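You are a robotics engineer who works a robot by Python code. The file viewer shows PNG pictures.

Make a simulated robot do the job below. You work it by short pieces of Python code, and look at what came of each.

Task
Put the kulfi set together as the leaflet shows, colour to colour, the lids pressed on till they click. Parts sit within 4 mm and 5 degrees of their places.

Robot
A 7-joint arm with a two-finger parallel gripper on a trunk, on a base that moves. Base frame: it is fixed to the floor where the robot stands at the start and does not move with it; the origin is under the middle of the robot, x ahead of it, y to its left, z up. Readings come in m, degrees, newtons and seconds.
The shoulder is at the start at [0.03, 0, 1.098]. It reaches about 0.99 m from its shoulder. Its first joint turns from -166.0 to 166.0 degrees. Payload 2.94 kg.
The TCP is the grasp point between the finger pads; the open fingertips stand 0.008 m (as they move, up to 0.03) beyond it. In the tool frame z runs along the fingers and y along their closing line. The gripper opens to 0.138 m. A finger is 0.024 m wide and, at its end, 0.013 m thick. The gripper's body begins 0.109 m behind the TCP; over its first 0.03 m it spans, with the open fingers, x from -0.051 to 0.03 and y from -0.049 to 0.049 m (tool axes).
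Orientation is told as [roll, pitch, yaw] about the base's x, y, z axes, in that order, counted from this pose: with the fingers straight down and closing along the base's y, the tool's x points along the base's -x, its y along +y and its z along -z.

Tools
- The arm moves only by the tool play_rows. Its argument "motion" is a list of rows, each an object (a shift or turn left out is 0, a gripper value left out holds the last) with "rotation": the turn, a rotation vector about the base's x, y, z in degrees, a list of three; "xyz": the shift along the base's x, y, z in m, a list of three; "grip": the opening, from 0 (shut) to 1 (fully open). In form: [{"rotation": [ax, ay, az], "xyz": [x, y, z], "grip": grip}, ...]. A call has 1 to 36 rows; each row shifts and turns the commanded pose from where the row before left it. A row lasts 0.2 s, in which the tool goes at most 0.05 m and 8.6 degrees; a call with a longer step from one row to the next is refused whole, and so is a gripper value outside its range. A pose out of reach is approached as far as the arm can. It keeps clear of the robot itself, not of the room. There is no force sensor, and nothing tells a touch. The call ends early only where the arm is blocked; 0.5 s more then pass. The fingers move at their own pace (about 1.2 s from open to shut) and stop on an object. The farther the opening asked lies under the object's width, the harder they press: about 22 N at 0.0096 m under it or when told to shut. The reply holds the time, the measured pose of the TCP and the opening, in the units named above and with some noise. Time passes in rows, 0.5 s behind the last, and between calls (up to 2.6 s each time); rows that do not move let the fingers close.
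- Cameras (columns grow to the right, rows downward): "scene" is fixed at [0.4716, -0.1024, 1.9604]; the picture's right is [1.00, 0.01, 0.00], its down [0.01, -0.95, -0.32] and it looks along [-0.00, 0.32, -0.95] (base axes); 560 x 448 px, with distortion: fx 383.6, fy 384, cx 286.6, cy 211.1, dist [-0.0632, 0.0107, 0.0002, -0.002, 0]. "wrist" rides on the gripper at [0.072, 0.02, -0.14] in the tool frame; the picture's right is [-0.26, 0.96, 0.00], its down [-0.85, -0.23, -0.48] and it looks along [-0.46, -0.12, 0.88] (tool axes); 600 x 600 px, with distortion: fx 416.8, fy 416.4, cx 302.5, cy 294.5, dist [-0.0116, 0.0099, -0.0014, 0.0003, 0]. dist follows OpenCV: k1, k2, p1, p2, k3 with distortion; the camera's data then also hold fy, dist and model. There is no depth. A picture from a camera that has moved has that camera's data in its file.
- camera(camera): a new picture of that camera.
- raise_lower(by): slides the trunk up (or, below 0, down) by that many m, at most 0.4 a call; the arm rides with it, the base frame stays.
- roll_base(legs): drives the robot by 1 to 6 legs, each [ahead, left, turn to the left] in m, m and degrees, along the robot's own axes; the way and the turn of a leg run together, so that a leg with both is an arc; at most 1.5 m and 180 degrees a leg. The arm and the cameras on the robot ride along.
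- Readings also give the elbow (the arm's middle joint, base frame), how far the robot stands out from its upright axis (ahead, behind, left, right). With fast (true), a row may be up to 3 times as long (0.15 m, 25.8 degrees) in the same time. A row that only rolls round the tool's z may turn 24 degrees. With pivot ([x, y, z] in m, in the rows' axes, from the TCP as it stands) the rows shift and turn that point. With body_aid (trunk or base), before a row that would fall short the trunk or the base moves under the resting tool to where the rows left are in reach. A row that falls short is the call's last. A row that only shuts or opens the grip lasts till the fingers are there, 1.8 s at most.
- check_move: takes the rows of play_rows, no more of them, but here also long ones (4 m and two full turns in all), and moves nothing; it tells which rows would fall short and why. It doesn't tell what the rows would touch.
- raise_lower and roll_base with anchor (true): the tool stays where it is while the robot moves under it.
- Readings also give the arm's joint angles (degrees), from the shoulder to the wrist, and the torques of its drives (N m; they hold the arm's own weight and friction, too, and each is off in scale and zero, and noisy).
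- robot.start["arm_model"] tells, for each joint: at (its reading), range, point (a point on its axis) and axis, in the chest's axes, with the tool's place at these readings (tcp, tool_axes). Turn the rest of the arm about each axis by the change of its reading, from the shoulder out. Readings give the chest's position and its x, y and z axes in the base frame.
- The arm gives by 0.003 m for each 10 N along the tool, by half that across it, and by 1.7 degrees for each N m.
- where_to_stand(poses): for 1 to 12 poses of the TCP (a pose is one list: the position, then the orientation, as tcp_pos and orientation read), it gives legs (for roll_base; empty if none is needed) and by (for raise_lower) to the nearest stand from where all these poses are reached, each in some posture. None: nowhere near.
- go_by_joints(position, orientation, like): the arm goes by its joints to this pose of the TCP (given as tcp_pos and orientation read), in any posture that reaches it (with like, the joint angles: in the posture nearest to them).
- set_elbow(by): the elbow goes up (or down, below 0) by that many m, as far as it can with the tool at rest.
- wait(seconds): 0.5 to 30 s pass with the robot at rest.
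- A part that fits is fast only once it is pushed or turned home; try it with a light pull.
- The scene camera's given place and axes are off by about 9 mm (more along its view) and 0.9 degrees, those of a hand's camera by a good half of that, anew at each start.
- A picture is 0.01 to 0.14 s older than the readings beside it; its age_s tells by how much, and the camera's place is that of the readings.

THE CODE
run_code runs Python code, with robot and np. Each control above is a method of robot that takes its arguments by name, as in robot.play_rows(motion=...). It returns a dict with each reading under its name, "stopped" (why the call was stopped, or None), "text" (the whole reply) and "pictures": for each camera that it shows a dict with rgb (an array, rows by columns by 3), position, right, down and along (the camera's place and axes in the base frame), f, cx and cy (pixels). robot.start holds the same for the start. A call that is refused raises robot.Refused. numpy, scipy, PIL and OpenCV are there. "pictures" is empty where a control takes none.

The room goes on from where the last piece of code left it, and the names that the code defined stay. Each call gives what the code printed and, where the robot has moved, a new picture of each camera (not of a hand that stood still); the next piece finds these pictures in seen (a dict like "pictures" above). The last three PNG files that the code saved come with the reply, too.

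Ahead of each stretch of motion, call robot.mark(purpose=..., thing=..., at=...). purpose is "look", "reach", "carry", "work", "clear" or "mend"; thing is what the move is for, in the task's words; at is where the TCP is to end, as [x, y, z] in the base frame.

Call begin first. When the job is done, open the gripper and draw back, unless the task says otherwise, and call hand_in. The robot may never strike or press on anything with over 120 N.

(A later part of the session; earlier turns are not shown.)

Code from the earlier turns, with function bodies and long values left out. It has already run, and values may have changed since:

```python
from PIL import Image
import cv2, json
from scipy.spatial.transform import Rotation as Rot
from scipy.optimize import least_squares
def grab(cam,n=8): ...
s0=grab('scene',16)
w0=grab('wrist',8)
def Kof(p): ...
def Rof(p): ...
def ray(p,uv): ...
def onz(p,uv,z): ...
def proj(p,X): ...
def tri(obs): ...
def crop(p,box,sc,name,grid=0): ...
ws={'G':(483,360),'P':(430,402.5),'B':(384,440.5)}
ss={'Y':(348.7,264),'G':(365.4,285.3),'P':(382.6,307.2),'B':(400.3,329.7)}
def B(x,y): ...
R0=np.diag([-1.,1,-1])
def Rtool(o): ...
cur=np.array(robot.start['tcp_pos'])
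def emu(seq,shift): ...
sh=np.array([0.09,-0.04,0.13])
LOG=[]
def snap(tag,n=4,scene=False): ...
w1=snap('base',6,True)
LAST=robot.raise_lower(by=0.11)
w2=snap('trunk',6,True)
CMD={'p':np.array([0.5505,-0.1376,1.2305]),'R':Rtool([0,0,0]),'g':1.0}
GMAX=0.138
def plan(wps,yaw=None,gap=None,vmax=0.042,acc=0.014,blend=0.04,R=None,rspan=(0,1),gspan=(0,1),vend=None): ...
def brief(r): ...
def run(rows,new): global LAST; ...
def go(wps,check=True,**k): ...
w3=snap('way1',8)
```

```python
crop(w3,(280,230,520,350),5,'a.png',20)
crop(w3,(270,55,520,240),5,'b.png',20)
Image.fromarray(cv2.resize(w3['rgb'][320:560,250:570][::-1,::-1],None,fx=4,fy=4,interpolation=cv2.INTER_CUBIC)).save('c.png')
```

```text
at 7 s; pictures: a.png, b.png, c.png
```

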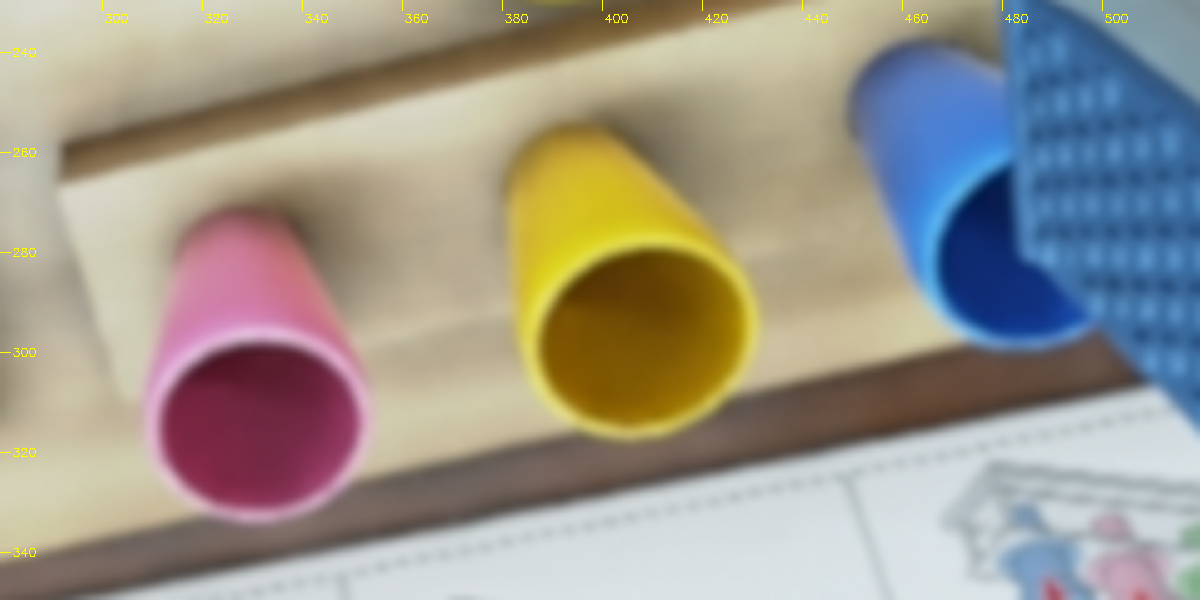

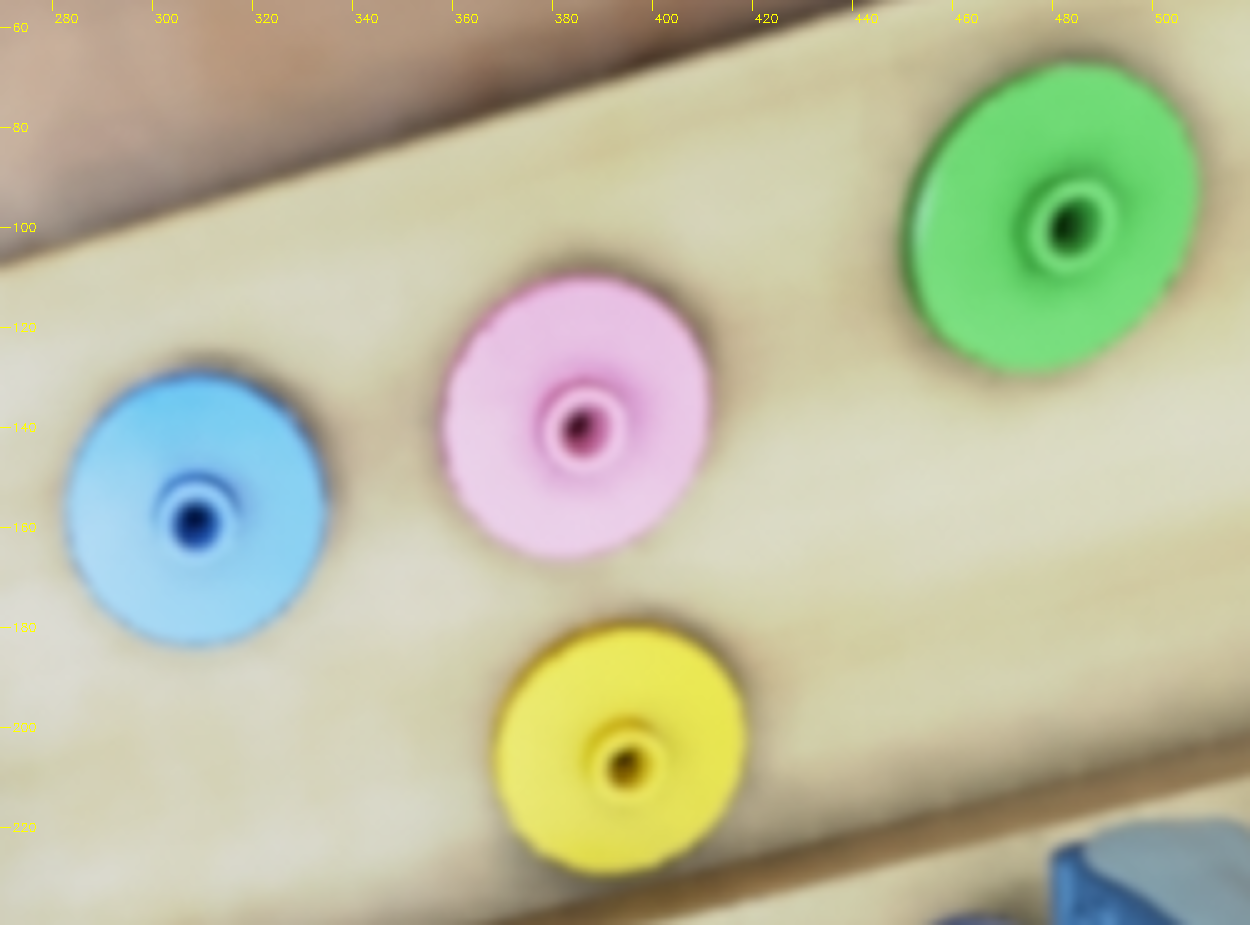

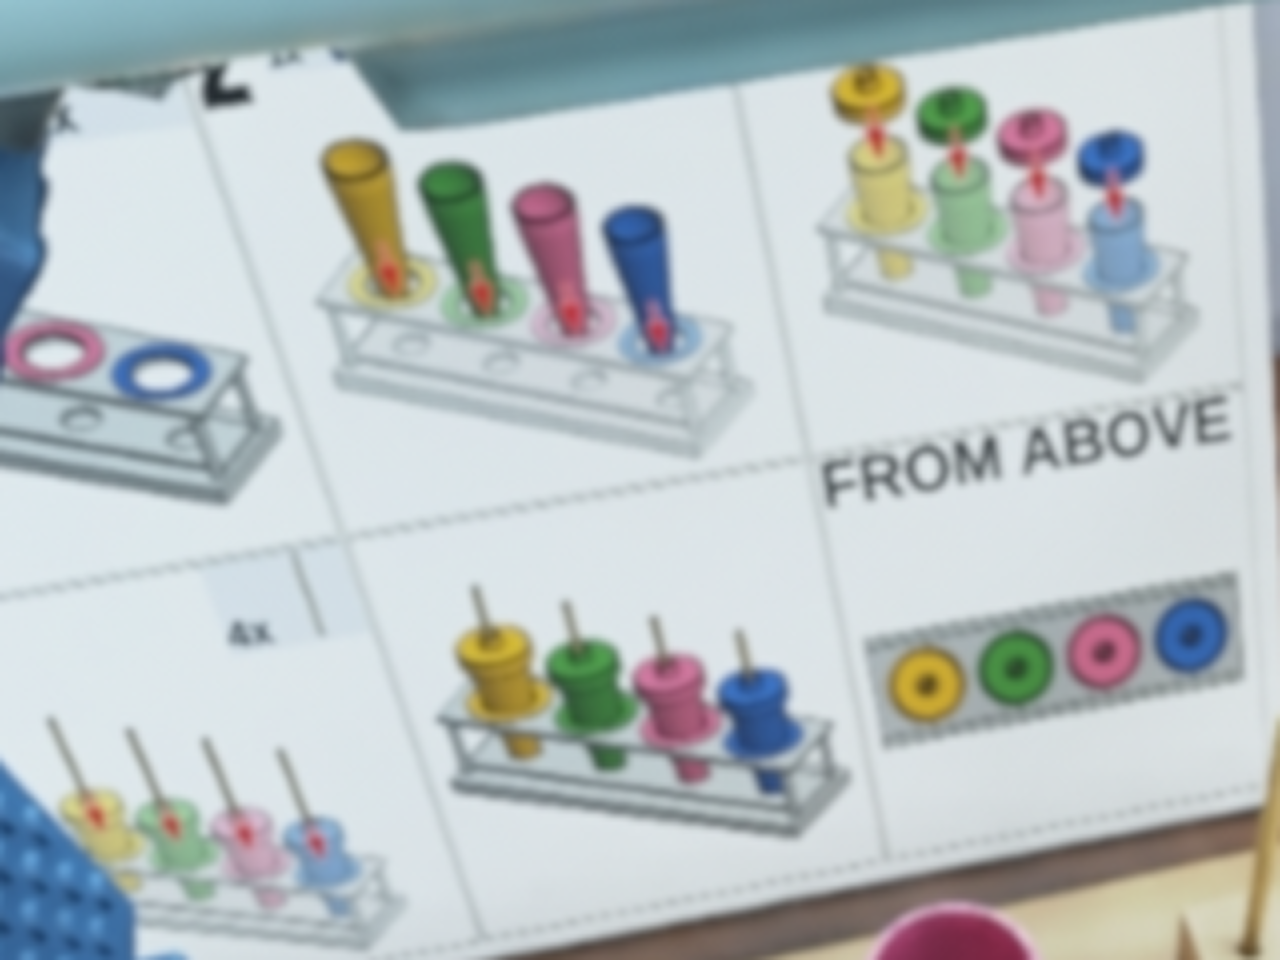

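```python
from scipy.ndimage import map_coordinates, gaussian_filter1d
DW=np.zeros(6); DS=np.zeros(6)
def corr(p,d=None):
    if d is None: d=DS if p['rgb'].shape[0]==448 else DW
    q=dict(p); R=Rof(p); q['position']=p['position']+R@d[:3]
    R2=R@Rot.from_rotvec(d[3:]).as_matrix(); q['right'],q['down'],q['along']=R2.T
    return q
def chan(img,mode):
    img=img.astype(np.float32)
    if mode=='sat': return img.max(2)-img.min(2)
    if mode=='lum': return img.mean(2)
    if mode=='G': return img[...,1]-.5*(img[...,0]+img[...,2])
    if mode=='P': return .5*(img[...,0]+img[...,2])-img[...,1]
    if mode=='B': return img[...,2]-img[...,0]
    if mode=='Y': return .5*(img[...,0]+img[...,1])-img[...,2]
def fitc(p,c,r,mode,sign,srch=0.004,ang=None,it=3,fixr=False,thr=0.35,mask=None):
    # sign +1: channel rises outward
    ch=chan(p['img'],mode); c=np.array(c,float)
    th=np.radians(np.arange(0,360,5) if ang is None else ang)
    for k in range(it):
        s=srch if k==0 else max(srch*0.6,0.0015)
        rr=np.linspace(max(r-s,0.0003),r+s,41)
        U=np.c_[np.cos(th),np.sin(th),0*th]
        X=c+U[:,None,:]*rr[None,:,None]
        uv=proj(p,X.reshape(-1,3))
        v=map_coordinates(ch,[uv[:,1],uv[:,0]],order=3,mode='nearest').reshape(len(th),-1)
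        g=sign*gaussian_filter1d(v,1.5,axis=1,order=1,mode='nearest')
        j=g.argmax(1); gm=g.max(1); ok=(j>1)&(j<39)&(gm>thr*np.percentile(gm,75))
        jj=np.clip(j,1,39);i=np.arange(len(th))
        den=g[i,jj-1]-2*g[i,jj]+g[i,jj+1]; off=np.where(den<0,.5*(g[i,jj-1]-g[i,jj+1])/np.minimum(den,-1e-9),0)
        re=np.interp(jj+off,np.arange(41),rr); E=c+U*re[:,None]
        e=proj(p,E); ok&=(e[:,0]>2)&(e[:,0]<ch.shape[1]-3)&(e[:,1]>2)&(e[:,1]<ch.shape[0]-3)
        if mask is not None: ok&=mask(e)
        E=E[ok]
        f=lambda x:(np.linalg.norm(E[:,:2]-x[:2],axis=1)-(r if fixr else x[2]))*1000
        so=least_squares(f,[c[0],c[1],r],loss='cauchy',f_scale=0.25)
        c[:2]=so.x[:2]; r=r if fixr else so.x[2]
    res=f(so.x); inl=np.abs(res)<0.7
    return {'c':c,'r':r,'uv':proj(p,c)[0],'e':proj(p,E[inl]),'n':int(inl.sum()),'rms':float(np.sqrt(np.mean(res[inl]**2)))}
def show(p,fits,name,sc=5,pad=12,box=None):
    e=np.vstack([f['e'] for f in fits]); H,W=p['rgb'].shape[:2]
    x0,y0=np.maximum(e.min(0)-pad,0).astype(int); x1,y1=np.minimum(e.max(0)+pad,[W,H]).astype(int)
    if box: x0,y0,x1,y1=box
    sc=min(sc,max(1,1300//max(x1-x0,y1-y0)))
    im=cv2.resize(p['rgb'][y0:y1,x0:x1],None,fx=sc,fy=sc,interpolation=cv2.INTER_CUBIC)
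    for f in fits:
        for u in list(f['e'])+[f['uv']]: cv2.circle(im,(int((u[0]-x0+.5)*sc),int((u[1]-y0+.5)*sc)),1,(255,0,0),-1)
    Image.fromarray(im).save(name)
OBS=[]  # (picture, name, uv, sigma)
def add(p,name,uv,sig=0.3):
    global OBS
    OBS=[o for o in OBS if not(o[0] is p and o[1]==name)]; OBS.append((p,name,np.array(uv,float),sig))
guess={id(w0):ws,id(w1):{'P':(462,327),'B':(407,374)},id(w2):{'Y':(530,180),'P':(431,277),'B':(388,318)},id(s0):ss}
for p in (w0,w1,w2,s0):
    F=[]
    for k,uv in guess[id(p)].items():
        f=fitc(p,onz(p,uv,0.927)[0],0.029,k,-1,0.005); F.append(f)
        g=fitc(p,f['c'],0.019,k,+1,0.004)
        print(p.get('tag','scene'),k,f['c'],round(f['r'],4),f['n'],round(f['rms'],2),'inner',g['c'],round(g['r'],4),g['n']); add(p,'ring'+k,f['uv'])
    if p is w2: show(p,F,'a.png')
for p,gs in ((w3,{'P':(331.5,315),'Y':(408,297)}),(s0,{'G':B(390,148),'B':B(520,244),'Y':B(655,343),'P':B(795,443)})):
    F=[]
    for k,uv in gs.items():
        f=fitc(p,onz(p,uv,0.967)[0],0.02,'lum',+1,0.004); F.append(f); print(p.get('tag','scene'),'rim',k,f['c'],round(f['r'],4),f['n'],round(f['rms'],2)); add(p,'rim'+k,f['uv'],0.4)
for p,gs in ((w3,{'B':(309,156),'P':(385,138),'Y':(394,204),'G':(480,98)}),(s0,{'G':B(269,532),'P':B(445,635),'Y':B(553,527),'B':B(573,745)})):
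    F=[]
    for k,uv in gs.items():
        f=fitc(p,onz(p,uv,0.88)[0],0.027,k,-1,0.004); F.append(f); print(p.get('tag','scene'),'lid',k,f['c'],round(f['r'],4),f['n'],round(f['rms'],2)); add(p,'lid'+k,f['uv'],0.6)
    if p is w3: show(p,F,'b.png')
crop(w3,(150,130,300,400),5,'c.png',10)
```

```text
start G [0.6833 0.0277 0.927 ] 0.0307 72 0.14 inner [0.6831 0.0277 0.927 ] 0.0201 72
start P [ 0.7261 -0.0295  0.927 ] 0.0315 72 0.2 inner [ 0.7261 -0.0294  0.927 ] 0.0193 69
start B [ 0.769  -0.0866  0.927 ] 0.0311 68 0.18 inner [ 0.7691 -0.0866  0.927 ] 0.0195 72
base P [ 0.727  -0.0296  0.927 ] 0.0309 72 0.21 inner [ 0.7266 -0.0294  0.927 ] 0.0198 72
base B [ 0.7696 -0.0865  0.927 ] 0.0309 69 0.14 inner [ 0.7697 -0.0864  0.927 ] 0.0197 72
trunk Y [0.6421 0.0852 0.927 ] 0.0303 72 0.16 inner [0.642 0.085 0.927] 0.0204 72
trunk P [ 0.728  -0.0296  0.927 ] 0.0307 72 0.26 inner [ 0.7279 -0.0293  0.927 ] 0.0202 69
trunk B [ 0.7711 -0.0868  0.927 ] 0.0308 70 0.17 inner [ 0.771  -0.0868  0.927 ] 0.0199 69
scene Y [0.638  0.0958 0.927 ] 0.0302 68 0.28 inner [0.6382 0.0958 0.927 ] 0.0205 72
scene G [0.6815 0.0388 0.927 ] 0.0298 67 0.27 inner [0.6815 0.0387 0.927 ] 0.0206 66
scene P [ 0.7242 -0.0189  0.927 ] 0.0306 62 0.36 inner [ 0.7248 -0.0186  0.927 ] 0.0204 63
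scene B [ 0.7676 -0.076   0.927 ] 0.0299 65 0.29 inner [ 0.7678 -0.0759  0.927 ] 0.0207 72
way1 rim P [0.4426 0.4706 0.967 ] 0.02 72 0.15
way1 rim Y [0.3817 0.5196 0.967 ] 0.0202 72 0.16
scene rim G [0.2578 0.6206 0.967 ] 0.0197 40 0.35
scene rim B [0.3176 0.5729 0.967 ] 0.02 59 0.29
scene rim Y [0.3786 0.5231 0.967 ] 0.0197 58 0.31
scene rim P [0.4393 0.4746 0.967 ] 0.0199 60 0.28
way1 lid B [0.3436 0.3705 0.88  ] 0.0275 72 0.1
way1 lid P [0.2835 0.4222 0.88  ] 0.028 72 0.26
way1 lid Y [0.3299 0.4756 0.88  ] 0.0278 62 0.33
way1 lid G [0.201  0.4735 0.88  ] 0.0275 58 0.31
scene lid G [0.2    0.4762 0.88  ] 0.0275 49 0.39
scene lid P [0.2818 0.4254 0.88  ] 0.028 42 0.26
scene lid Y [0.328  0.4801 0.88  ] 0.0271 56 0.28
scene lid B [0.3424 0.3728 0.88  ] 0.0279 45 0.36
at 7 s; pictures: a.png, b.png, c.png
```

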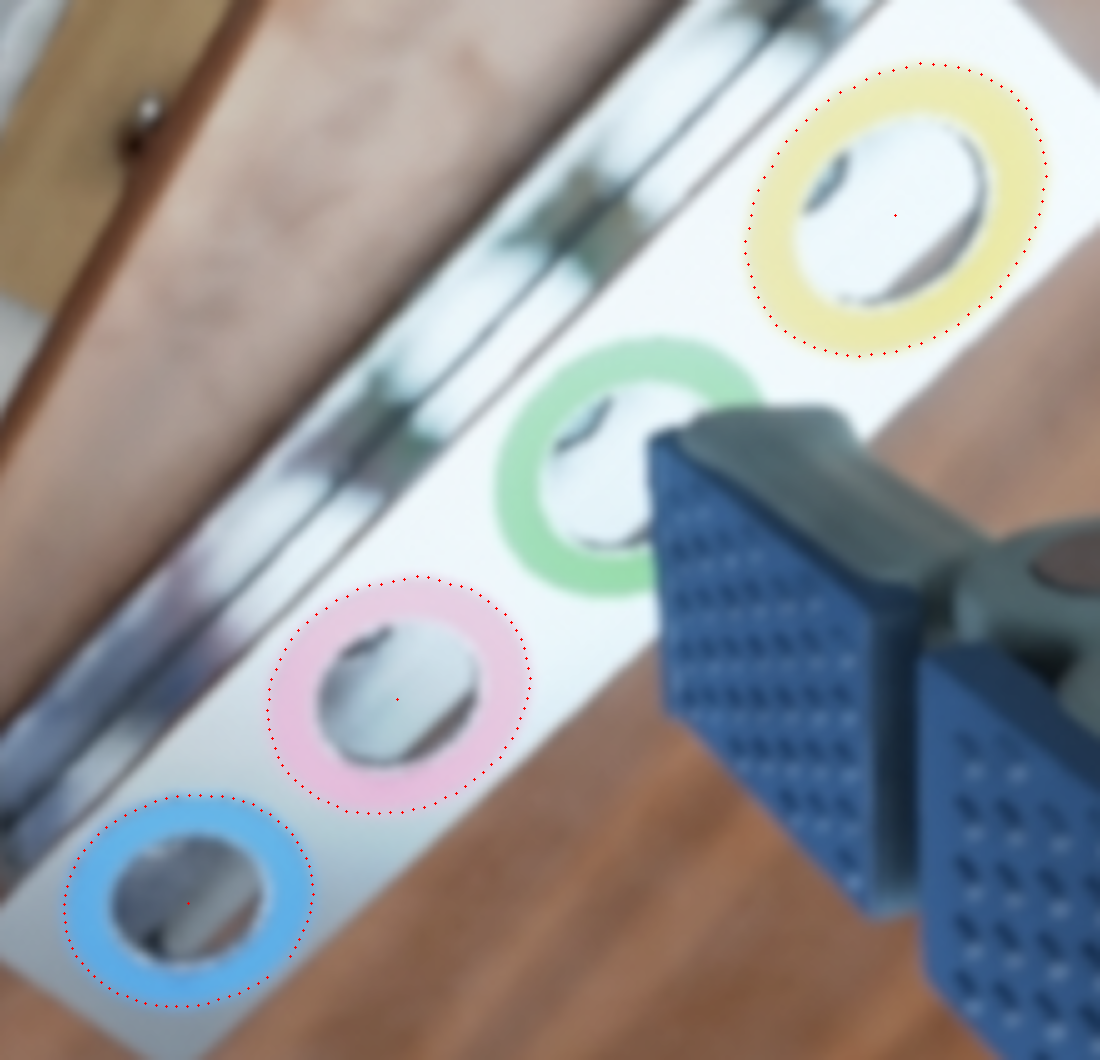

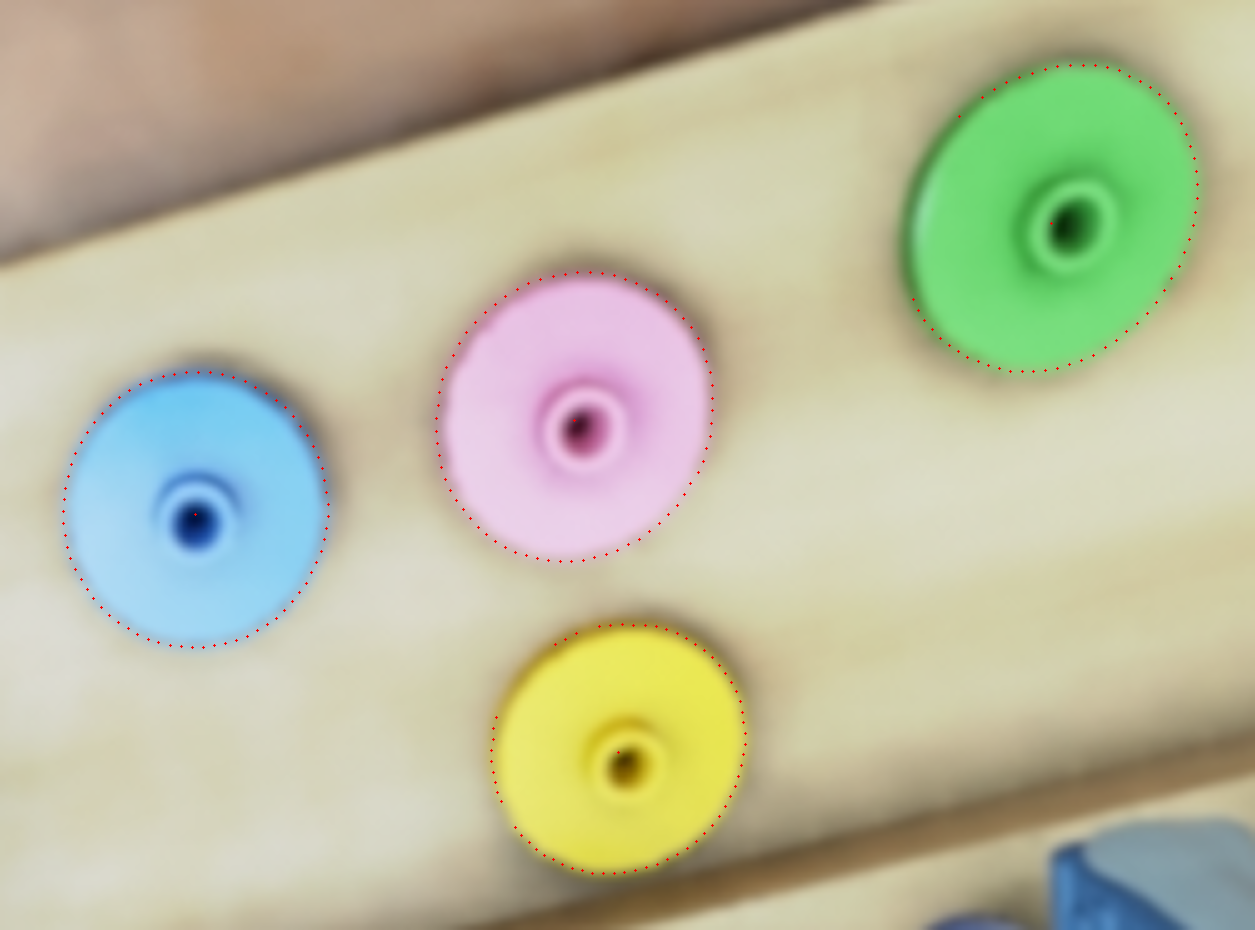

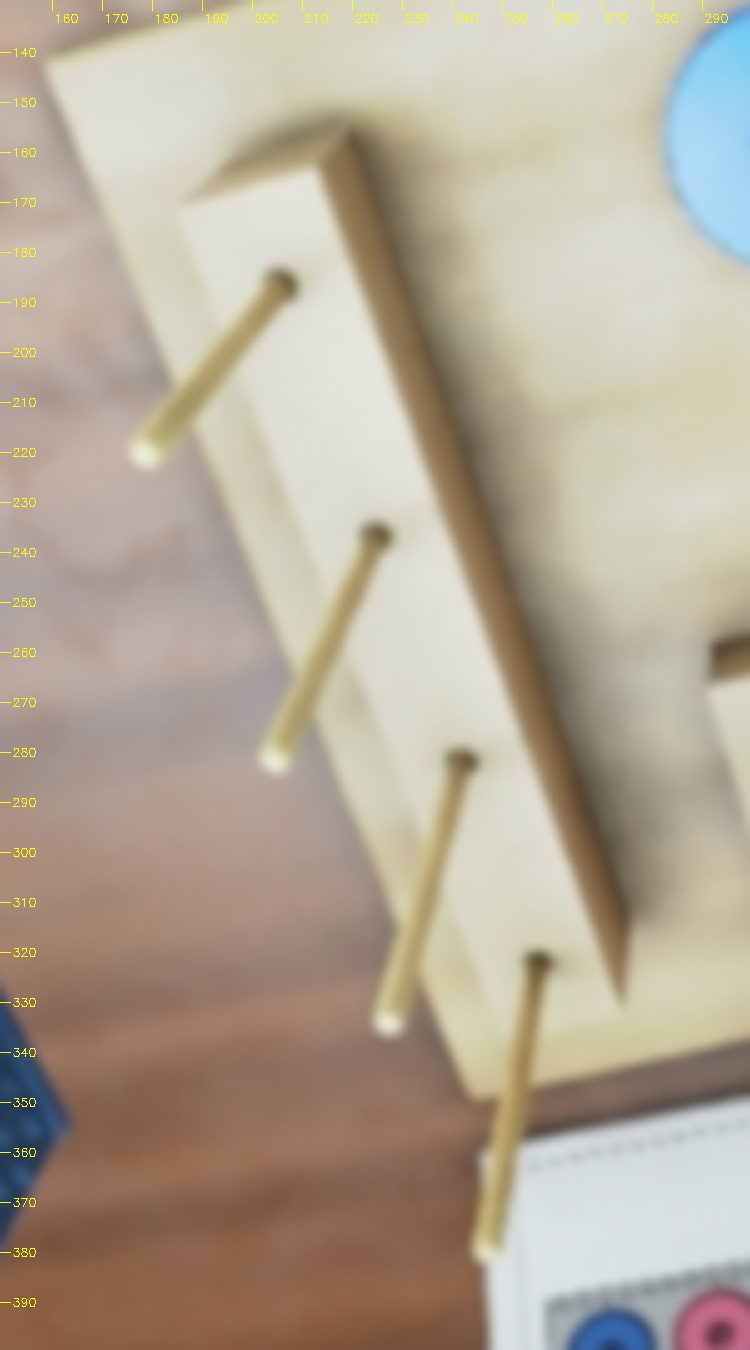

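```python
for i,(a,b) in enumerate(zip([(178.8,220),(204.6,281.2),(227.3,333.8),(246.8,379.3)],[B(731,768),B(822,665),B(912,570),B(999,474)])):
    add(w3,'top%d'%i,a,0.6); add(s0,'top%d'%i,b,0.8); print(tri([(w3,a),(s0,b)]))
for i,(a,b) in enumerate(zip([(205.7,186.8),(224.7,236.8),(241.8,281.8),(257.2,322)],[B(742,868),B(826,773),B(910,681),B(989,594)])):
    add(w3,'sb%d'%i,a,0.6); add(s0,'sb%d'%i,b,0.8); print(tri([(w3,a),(s0,b)]))
go([(0.3205,0.5695,1.09),(0.3205,0.5695,1.035)],gap=0.066,blend=0.06)
w4=snap('preB',6)
```

```text
(array([0.4193, 0.3012, 1.023 ]), [0.0004, 0.0004])
(array([0.4529, 0.3433, 1.0246]), [0.0009, 0.0009])
(array([0.4874, 0.3854, 1.0229]), [0.0008, 0.0008])
(array([0.5215, 0.4276, 1.0225]), [0.0015, 0.0015])
(array([0.4197, 0.3007, 0.9203]), [0.0001, 0.0001])
(array([0.4534, 0.3429, 0.9213]), [0.0007, 0.0007])
(array([0.4883, 0.3857, 0.9202]), [0.0013, 0.0013])
(array([0.5224, 0.4279, 0.9195]), [0.0011, 0.0011])
t 9.1 tcp [0.3196, 0.572, 1.0363] ori [0.3, 0.0, 50.9] gap 0.0655 err mm [-0.9  2.5  1.3] stopped None
   q [-56.7, 55.5, 31.8, 59.2, -27.0, 71.8, 34.2] tq [0.99, -23.43, 3.03, -6.52, 0.0, -0.08, -0.04] chest [0.0894, -0.0411, 1.2084]
at 9 s; pictures: scene, wrist
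```

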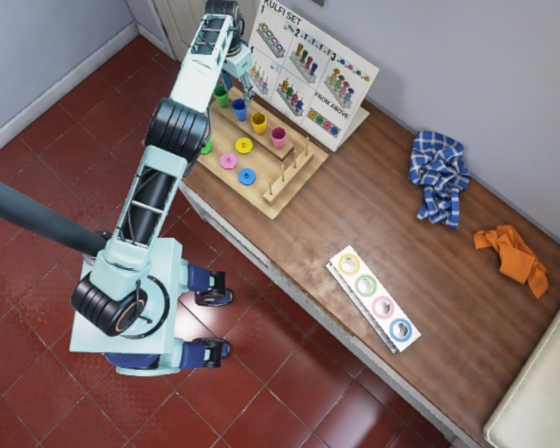

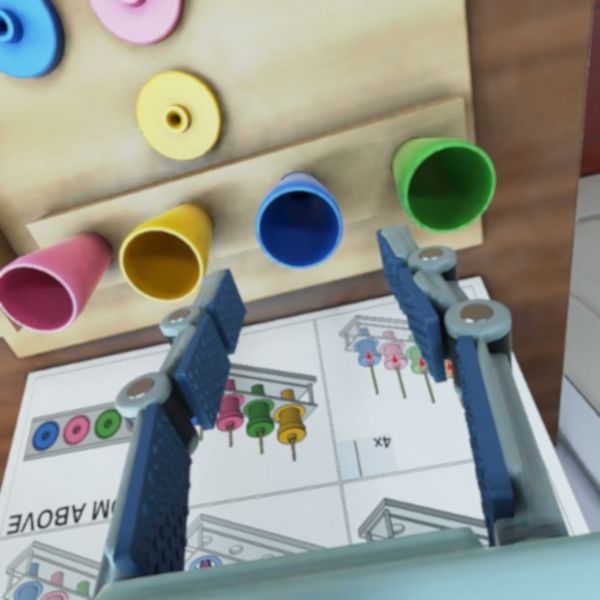

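```python
F=[]
for k,uv in {'P':(38,297),'Y':(163,264),'B':(299,229),'G':(451,186)}.items():
    f=fitc(w4,onz(w4,uv,0.967)[0],0.02,'lum',+1,0.003); F.append(f); print('rim',k,f['c'],round(f['r'],4),f['n'],round(f['rms'],2)); add(w4,'rim'+k,f['uv'],0.4)
f=fitc(w4,onz(w4,(178,115),0.88)[0],0.0275,'Y',-1,0.003); F.append(f); print('lidY',f['c'],f['r'],f['n']); add(w4,'lidY',f['uv'],1.0)
show(w4,F,'a.png')
for p,gs in ((w3,{'B':(308.6,159.5),'P':(386,140.3),'Y':(395,208.3),'G':(484,99.7)}),(w4,{'Y':(173.5,119.5)})):
    for k,uv in gs.items():
        f=fitc(p,onz(p,uv,0.893)[0],0.0045,'lum',+1,0.002); print('hole',k,f['c'],round(f['r'],4),f['n'],round(f['rms'],2),f['uv']); add(p,'boss'+k,f['uv'],0.6)
GROUPS={'ring':0.0003,'rim':0.0005,'lid':0.0005,'boss':0.0005,'sb':0.0005,'top':0.0005}
PT={}
import re
def BA(verbose=True,sp=0.0006,sr=0.0012):
    global DW,DS,PT,PD
    names=sorted({o[1] for o in OBS}); pics=[]
    for o in OBS:
        if o[0]['rgb'].shape[0]==600 and not any(o[0] is q for q in pics): pics.append(o[0])
    X0=[]
    zg={'ring':.927,'rim':.967,'lid':.88,'boss':.893,'sb':.92,'top':1.023}
    for n in names:
        ob=[(corr(o[0]),o[2]) for o in OBS if o[1]==n]
        g=re.match('[a-z]+',n).group()
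        X0.append(PT[n] if n in PT else (tri(ob)[0] if len(ob)>1 and g not in zg else onz(ob[0][0],ob[0][1],zg.get(g,0.97))[0]))
    x0=np.r_[DW,DS,np.ravel(X0),np.zeros(6*len(pics))]; N=len(names); idx={n:i for i,n in enumerate(names)}
    byp={}
    for o in OBS: byp.setdefault(id(o[0]),[]).append(o)
    pi={id(p):i for i,p in enumerate(pics)}
    def f(x,det=False):
        dw,ds=x[:6],x[6:12];X=x[12:12+3*N].reshape(-1,3);D=x[12+3*N:].reshape(-1,6);r=[];info=[]
        for key,os in byp.items():
            p=os[0][0]; q=corr(p,dw+D[pi[key]]) if key in pi else corr(p,ds)
            e=proj(q,X[[idx[o[1]] for o in os]])-np.array([o[2] for o in os])
            r.append((e/np.array([o[3] for o in os])[:,None]).ravel()); info.append((p.get('tag','scene'),[o[1] for o in os],e))
        if det: return info
        r+= [dw[:3]/0.003,dw[3:]/0.006,ds[:3]/0.008,ds[3:]/0.012,(D[:,:3]/sp).ravel(),(D[:,3:]/sr).ravel()]
        for g,s in GROUPS.items():
            ii=[idx[n] for n in names if re.match('[a-z]+',n).group()==g]
            if len(ii)>1: r.append((X[ii,2]-X[ii,2].mean())/s)
        for fn in EXTRA: r.append(np.atleast_1d(fn(dw,{n:X[idx[n]] for n in names})))
        r.append((X[:,2]-np.array(X0)[:,2])/0.1)
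        return np.concatenate(r)
    so=least_squares(f,x0,loss='soft_l1',f_scale=2,x_scale=0.001)
    x=so.x;DW,DS=x[:6].copy(),x[6:12].copy();PT.update({n:x[12+3*i:15+3*i].copy() for i,n in enumerate(names)})
    PD={id(p):x[12+3*N+6*i:18+3*N+6*i] for i,p in enumerate(pics)}
    sd=np.sqrt(np.diag(np.linalg.inv(so.jac.T@so.jac)))
    print('cost',round(so.cost,1),'DW mm',DW[:3]*1000,'deg',np.degrees(DW[3:]),'sd',sd[:3]*1000,np.degrees(sd[3:6])); print('DS',DS[:3]*1000,np.degrees(DS[3:]))
    if verbose:
        for i,n in enumerate(names): print(n,PT[n],np.round(sd[12+3*i:15+3*i]*1000,1))
        for t,ns,e in f(x,True): print(t,'rms px',round(float(np.sqrt((e**2).mean())),2),'max',ns[int(np.abs(e).max(1).argmax())],round(float(np.abs(e).max()),2))
        for p in pics: print(p['tag'],PD[id(p)][:3]*1000,np.degrees(PD[id(p)][3:]))
EXTRA=[]
BA()
```

```text
rim P [0.4421 0.4707 0.967 ] 0.0206 60 0.08
rim Y [0.3814 0.5198 0.967 ] 0.0206 72 0.05
rim B [0.3205 0.5689 0.967 ] 0.0207 72 0.04
rim G [0.2596 0.6181 0.967 ] 0.0208 72 0.04
lidY [0.3288 0.4779 0.88  ] 0.027666960348454745 72
hole B [0.3435 0.3705 0.893 ] 0.0045 72 0.05 [308.803  159.6403]
hole P [0.2837 0.4225 0.893 ] 0.0045 72 0.21 [386.7792 140.9859]
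hole Y [0.3299 0.4752 0.893 ] 0.0041 57 0.19 [395.1289 208.294 ]
hole G [0.2012 0.4732 0.893 ] 0.0048 72 0.15 [484.5978  99.9157]
hole Y [0.3287 0.4778 0.893 ] 0.0046 71 0.32 [173.1851 119.4495]
cost 2.5 DW mm [-0.0444 -2.5256 -0.5198] deg [ 0.0767  0.0766 -0.0625] sd [2.4635 2.6038 2.8234] [0.1984 0.2034 0.1746]
DS [ 2.6949  3.5611 -7.9058] [-0.1679 -0.105   0.0794]
bossB [0.3417 0.3696 0.8869] [2.5 2.6 3.7]
bossG [0.1974 0.4734 0.8869] [2.5 2.6 3.7]
bossP [0.281  0.4221 0.8869] [2.5 2.6 3.7]
bossY [0.3276 0.4755 0.8869] [2.5 2.6 3.6]
lidB [0.3417 0.3694 0.8745] [2.5 2.6 3.7]
lidG [0.1974 0.4734 0.8745] [2.5 2.6 3.7]
lidP [0.2808 0.4217 0.8745] [2.5 2.6 3.7]
lidY [0.3276 0.4757 0.8746] [2.5 2.6 3.6]
rimB [0.3182 0.5675 0.9658] [2.6 2.7 3.2]
rimG [0.2572 0.6167 0.9657] [2.6 2.8 3.2]
rimP [0.4401 0.4694 0.9657] [2.7 2.7 3.2]
rimY [0.3792 0.5184 0.9657] [2.6 2.6 3.2]
ringB [ 0.7713 -0.0848  0.9211] [3.9 2.9 4.1]
ringG [0.6844 0.031  0.9211] [3.4 2.7 4.1]
ringP [ 0.7278 -0.0271  0.9212] [3.6 2.8 4.1]
ringY [0.6407 0.0889 0.9212] [3.1 2.7 4.1]
sb0 [0.4204 0.2989 0.9095] [2.7 2.6 4.1]
sb1 [0.4548 0.3417 0.9095] [2.9 2.8 4.1]
sb2 [0.4897 0.3849 0.9095] [3.1 3.  4.1]
sb3 [0.5242 0.428  0.9095] [3.3 3.2 4.1]
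top0 [0.42   0.2991 1.0149] [2.6 2.5 3.7]
top1 [0.4547 0.342  1.0149] [2.8 2.7 3.7]
top2 [0.4891 0.3849 1.0149] [3.  2.9 3.7]
top3 [0.5232 0.4273 1.0149] [3.2 3.1 3.7]
start rms px 0.03 max ringB 0.04
base rms px 0.06 max ringB 0.09
trunk rms px 0.02 max ringP 0.04
scene rms px 0.13 max lidY 0.29
way1 rms px 0.03 max bossY 0.08
preB rms px 0.04 max lidY 0.1
start [ 0.1344 -0.1147  0.0025] [ 0.0139  0.0145 -0.0054]
base [-0.0733  0.0644 -0.0413] [-0.0087 -0.0066  0.0013]
trunk [ 0.0239 -0.0175 -0.0169] [ 0.0018  0.004  -0.0023]
way1 [-0.063   0.0437 -0.0352] [-0.0045 -0.007   0.002 ]
preB [-0.0233 -0.0694  0.0703] [ 0.0006 -0.0018  0.0019]
at 9 s; pictures: a.png
```

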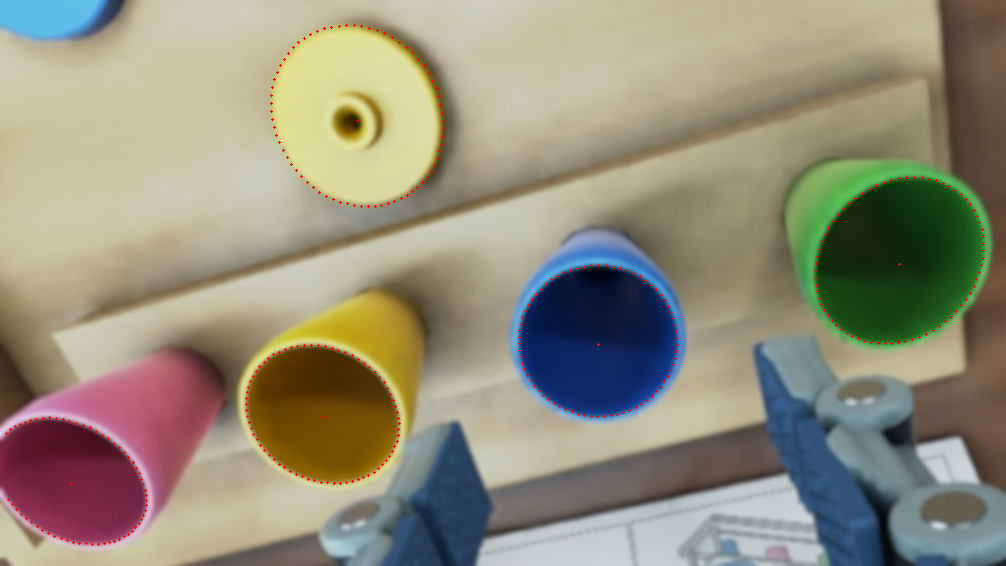

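```python
for p in LOG:
    Rt=Rtool(p['rd']['orientation']); print(p['tag'],Rt.T@(p['position']-p['rd']['tcp_pos']),(Rt.T@Rof(p)).T.ravel())
def sub(p,box,sc):
    crop(p,box,sc,'t.png',10); return np.array(Image.open('t.png'))
Image.fromarray(np.hstack([sub(w3,(90,295,180,415),7),sub(w2,(470,205,560,325),7)])).save('a.png')
Image.fromarray(np.hstack([sub(w4,(180,255,260,365),8),sub(w4,(365,215,445,325),8)])).save('b.png')
```

```text
start [ 0.07    0.0191 -0.1395] [-0.2613  0.9653  0.0005 -0.8496 -0.2297 -0.4747 -0.4581 -0.1245  0.8802]
base [ 0.0704  0.0203 -0.1387] [-0.2611  0.9653  0.0007 -0.8498 -0.2296 -0.4743 -0.4577 -0.1245  0.8803]
trunk [ 0.0703  0.0196 -0.1378] [-0.2613  0.9653  0.0002 -0.8496 -0.2298 -0.4748 -0.4582 -0.1242  0.8801]
way1 [ 0.0718  0.0194 -0.1399] [-0.263   0.9648  0.0002 -0.849  -0.2314 -0.4751 -0.4583 -0.1252  0.8799]
preB [ 0.0727  0.0186 -0.1388] [-0.2633  0.9647  0.0006 -0.8484 -0.2312 -0.4762 -0.4593 -0.1258  0.8794]
at 9 s; pictures: a.png, t.png, b.png
```

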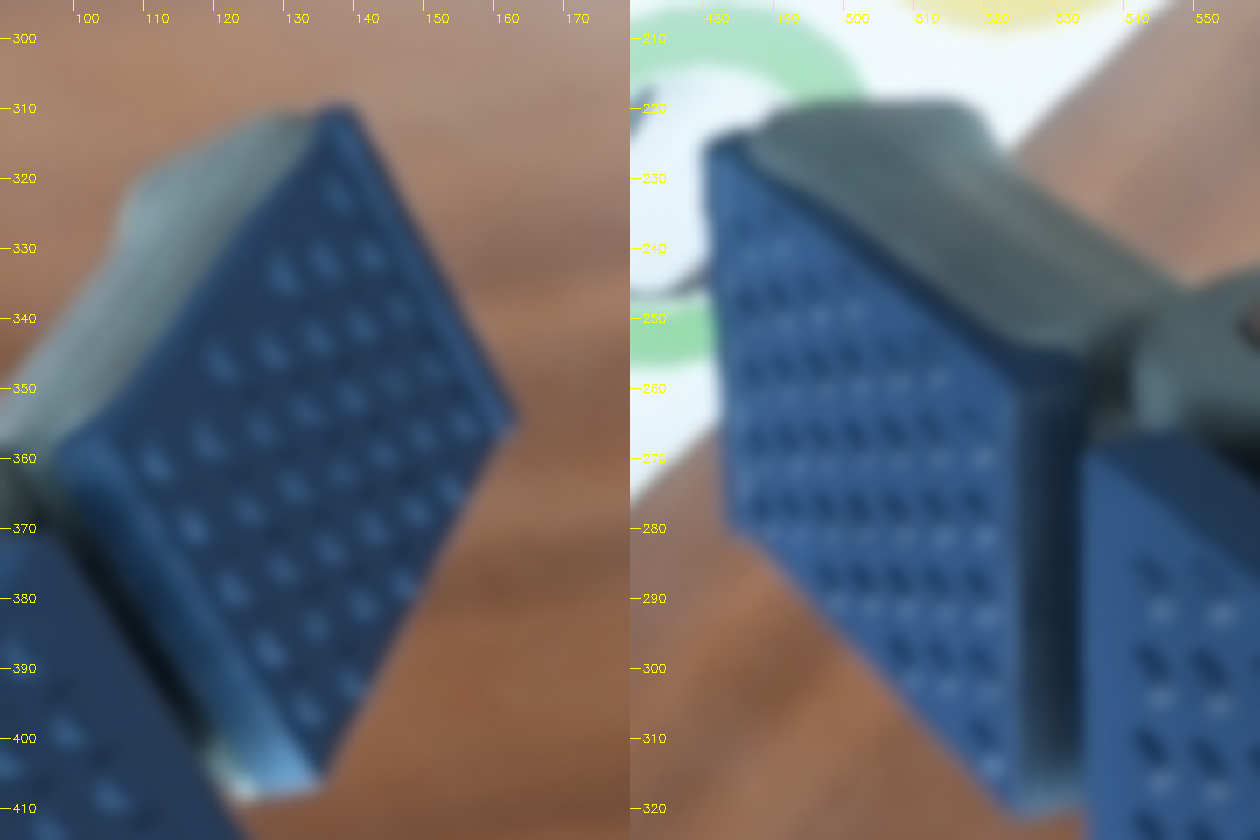

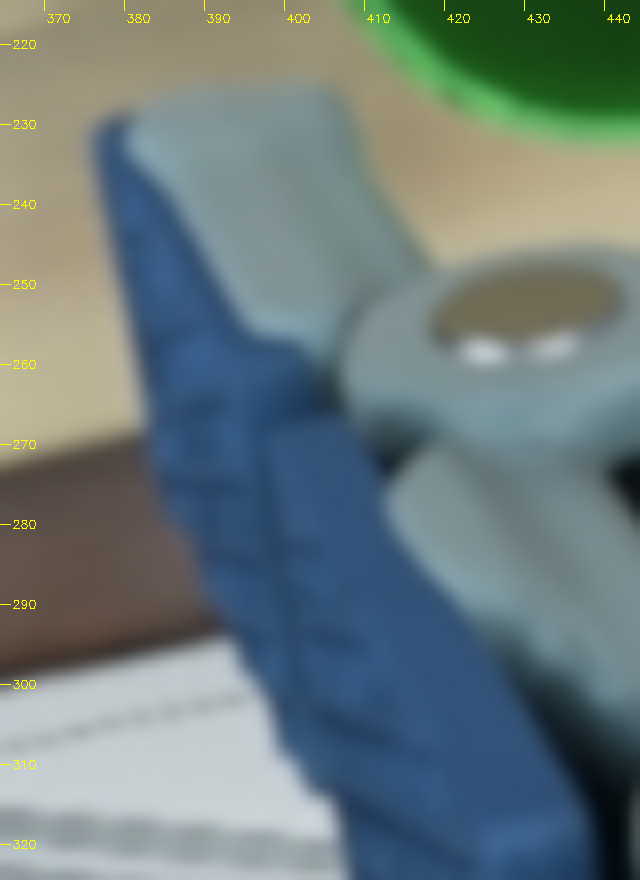

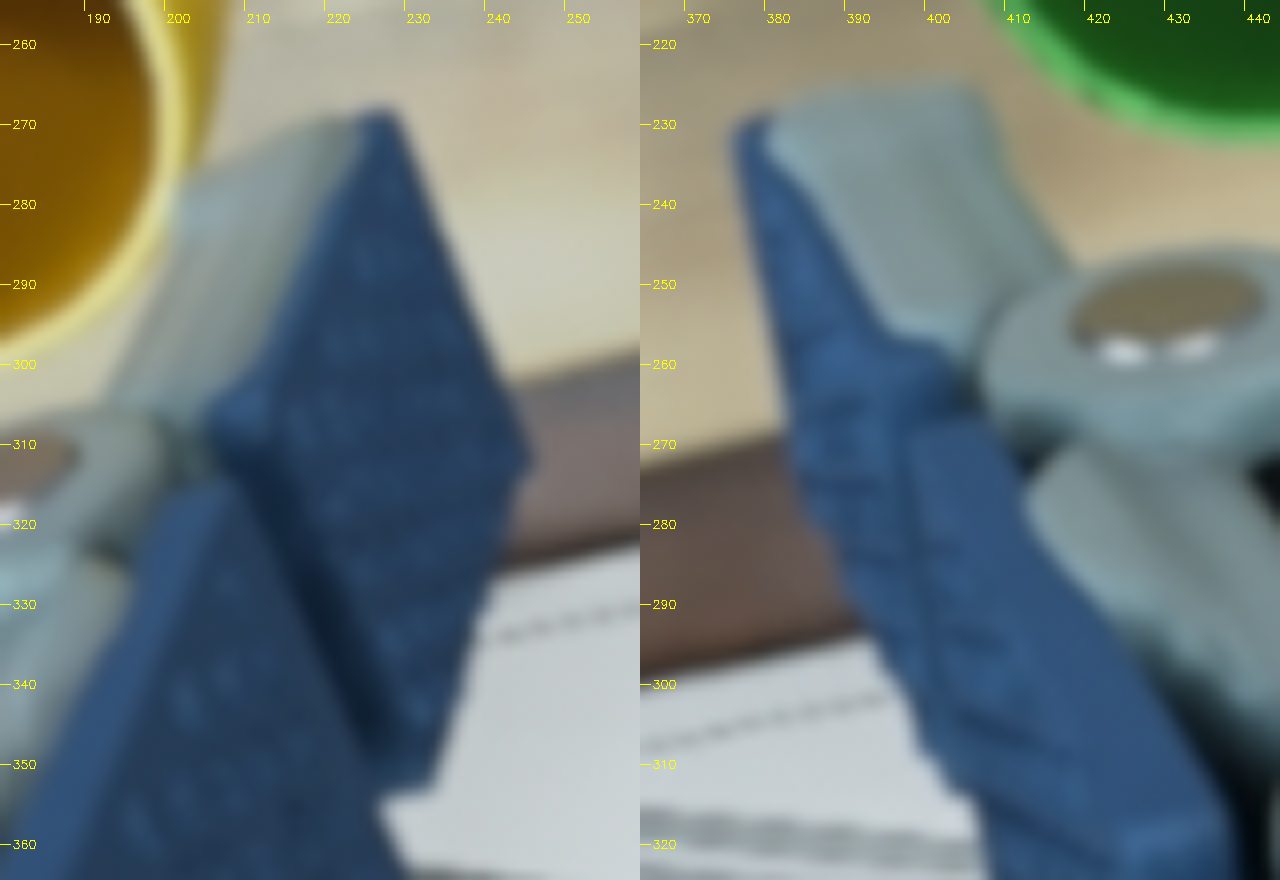

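```python
HR=Rot.from_matrix([Rtool(p['rd']['orientation']).T@Rof(p) for p in LOG]).mean().as_matrix(); HP=np.array([0.072,0.0197,-0.1395])
def toolof(p):
    Rt=Rof(p)@HR.T; return p['position']-Rt@HP,Rt
def ori(Rt): return Rot.from_matrix(Rt@R0.T).as_euler('xyz',degrees=True)
for p in LOG: t,Rt=toolof(p); print(p['tag'],t,ori(Rt),p['rd']['tcp_pos'],p['rd']['orientation'])
TC=dict(w4); TC['position']=HP; TC['right'],TC['down'],TC['along']=HR.T
tipobs=[(0.1377,[(139.5,309),(163.5,355),(480,225),(483.5,280)]),(0.0655,[(229,267.5),(246.3,312),(376,230),(384,277)])]
def tips(g,z,w=0.012): return np.array([[w,-g/2,z],[-w,-g/2,z],[w,g/2,z],[-w,g/2,z]])
def f(x):
    q=corr(TC,np.r_[x[:3],DW[3:]]); r=[]
    for (g,uv),z in zip(tipobs,x[3:5]): r.append((proj(q,tips(g+x[6],z,x[5]))-np.array(uv)).ravel())
    r.append([(x[3]-0.008)/0.0005,x[6]/0.0005]); return np.concatenate(r)
so=least_squares(f,[0,0,0,.008,.025,.012,0],x_scale=.001); print(so.x*1000, so.fun, 'tool shift',HR@so.x[:3]*1000)
```

```text
start [ 0.4624 -0.098   1.1197] [ 0.0011 -0.0786 -0.0582] [0.4604, -0.0974, 1.1197] [0.0, -0.1, -0.1]
base [ 0.5524 -0.137   1.1185] [-0.0028 -0.0532 -0.0503] [0.5509, -0.1376, 1.1193] [0.0, -0.1, -0.1]
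trunk [ 0.5522 -0.1376  1.2288] [ 0.0173 -0.0871 -0.0563] [0.5505, -0.1376, 1.2305] [0.0, -0.1, -0.1]
way1 [0.3425 0.3616 1.1895] [ 0.0109 -0.1083 51.138 ] [0.3421, 0.3617, 1.1891] [0.0, -0.1, 51.2]
preB [0.3202 0.5707 1.0357] [ 0.2733 -0.0725 50.8266] [0.3196, 0.572, 1.0363] [0.3, 0.0, 50.9]
[-2.6348 -4.3602 -3.111   8.     29.007  11.8146  0.2322] [-0.3604 -0.0685 -0.6153 -1.1148 -0.0603  0.2904  0.2925  0.3721  0.532  -0.5012  0.3165 -0.885  -0.7296  0.3249  0.7036  1.4596 -0.      0.4643] tool shift [ 5.8192 -1.15   -0.6676]
at 9 s; pictures: none, as the robot has not moved
```

```python
def tipres(dw,P):
    q=corr(TC,dw); r=[]
    for (g,uv),z in zip(tipobs,(0.008,0.029)): r.append((proj(q,tips(g+0.0002,z,0.0118))-np.array(uv)).ravel()/2.0)
    return np.concatenate(r)
EXTRA=[tipres]
BA()
def circ(c,r,n=60): 
    t=np.linspace(0,2*np.pi,n); return np.array(c)+np.c_[r*np.cos(t),r*np.sin(t),0*t]
def overlay(p,curves,box,sc,name):
    x0,y0,x1,y1=box; im=cv2.resize(p['rgb'][y0:y1,x0:x1],None,fx=sc,fy=sc,interpolation=cv2.INTER_CUBIC); q=corr(p)
    for C in curves:
        for u in proj(q,C): cv2.circle(im,(int((u[0]-x0+.5)*sc),int((u[1]-y0+.5)*sc)),1,(255,0,0),-1)
    Image.fromarray(im).save(name)
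for n,a,b in [('blk1',(291.5,266.5),(27,224)),('blk0',(291.7,258.8),(44,217)),('tray3',(242.8,349.7),(17,357))]:
    print(n,tri([(corr(w3),a),(corr(w4),b)]))
print('tray',tri([(corr(w3),(158,141.5)),(corr(s0),B(752,1050))]),tri([(corr(w3),(574,17)),(corr(s0),B(63,497))]))
cs=[]
for k in 'PYBG':
    c=PT['rim'+k]; cs+=[circ(c,0.0228),circ([c[0],c[1],0.888],0.0145)]
overlay(w4,cs,(0,120,300,350),4,'a.png'); overlay(w3,cs,(280,230,520,350),5,'b.png')
```

```text
cost 4.5 DW mm [-2.4848 -4.3179 -2.777 ] deg [0.0886 0.0438 0.0314] sd [0.7355 0.6691 0.878 ] [0.1933 0.2    0.1346]
DS [ 1.351   3.8407 -6.1549] [-0.2582 -0.1449  0.211 ]
bossB [0.3405 0.3661 0.8887] [1.2 1.1 2.3]
bossG [0.1966 0.47   0.8887] [1.1 1.2 2.3]
bossP [0.2801 0.4187 0.8887] [1.1 1.1 2.3]
bossY [0.3267 0.4719 0.8887] [1.  1.  2.2]
lidB [0.3405 0.366  0.8766] [1.1 1.1 2.3]
lidG [0.1967 0.47   0.8766] [1.2 1.3 2.3]
lidP [0.2798 0.4182 0.8766] [1.1 1.2 2.3]
lidY [0.3266 0.4721 0.8766] [1.1 1.1 2.2]
rimB [0.3175 0.5638 0.9674] [0.8 0.9 1.6]
rimG [0.2567 0.6129 0.9673] [0.8 1.2 1.6]
rimP [0.4389 0.4656 0.9674] [1.1 0.9 1.5]
rimY [0.3782 0.5146 0.9674] [0.9 0.8 1.5]
ringB [ 0.7675 -0.087   0.9229] [2.5 1.2 2.8]
ringG [0.681  0.0288 0.9229] [1.9 1.3 2.8]
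ringP [ 0.7242 -0.0293  0.923 ] [2.1 1.2 2.8]
ringY [0.6375 0.0866 0.9229] [1.6 1.5 2.8]
sb0 [0.4187 0.2955 0.9123] [1.3 1.1 2.8]
sb1 [0.453  0.3381 0.9123] [1.5 1.2 2.8]
sb2 [0.4878 0.381  0.9123] [1.7 1.4 2.8]
sb3 [0.5222 0.4238 0.9123] [1.9 1.6 2.8]
top0 [0.4183 0.2957 1.0173] [1.2 0.9 2.4]
top1 [0.4529 0.3383 1.0173] [1.4 1.  2.4]
top2 [0.4872 0.381  1.0172] [1.6 1.1 2.3]
top3 [0.5213 0.4232 1.0172] [1.9 1.3 2.3]
start rms px 0.03 max ringB 0.05
base rms px 0.07 max ringB 0.09
trunk rms px 0.02 max ringB 0.04
scene rms px 0.13 max lidY 0.29
way1 rms px 0.03 max lidY 0.09
preB rms px 0.03 max lidY 0.05
start [ 0.1556 -0.0255 -0.0108] [ 0.0045  0.0175 -0.0035]
base [-0.1016  0.0699 -0.0338] [-0.0091 -0.0095  0.0018]
trunk [-0.0265 -0.0447  0.0487] [ 0.0043 -0.0042 -0.0035]
way1 [ 0.145  -0.0172 -0.0189] [0.0011 0.0129 0.0025]
preB [-0.1311 -0.0017  0.033 ] [-0.0022 -0.0093 -0.0014]
blk1 (array([0.4479, 0.42  , 0.8915]), [0.0001, 0.0001])
blk0 (array([0.4491, 0.4204, 0.8689]), [0.0008, 0.0008])
tray3 (array([0.5991, 0.4446, 0.8643]), [0.0004, 0.0004])
tray (array([0.4219, 0.2289, 0.8671]), [0.0, 0.0]) (array([0.0995, 0.4891, 0.8743]), [0.0002, 0.0002])
at 9 s; pictures: a.png, b.png
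```

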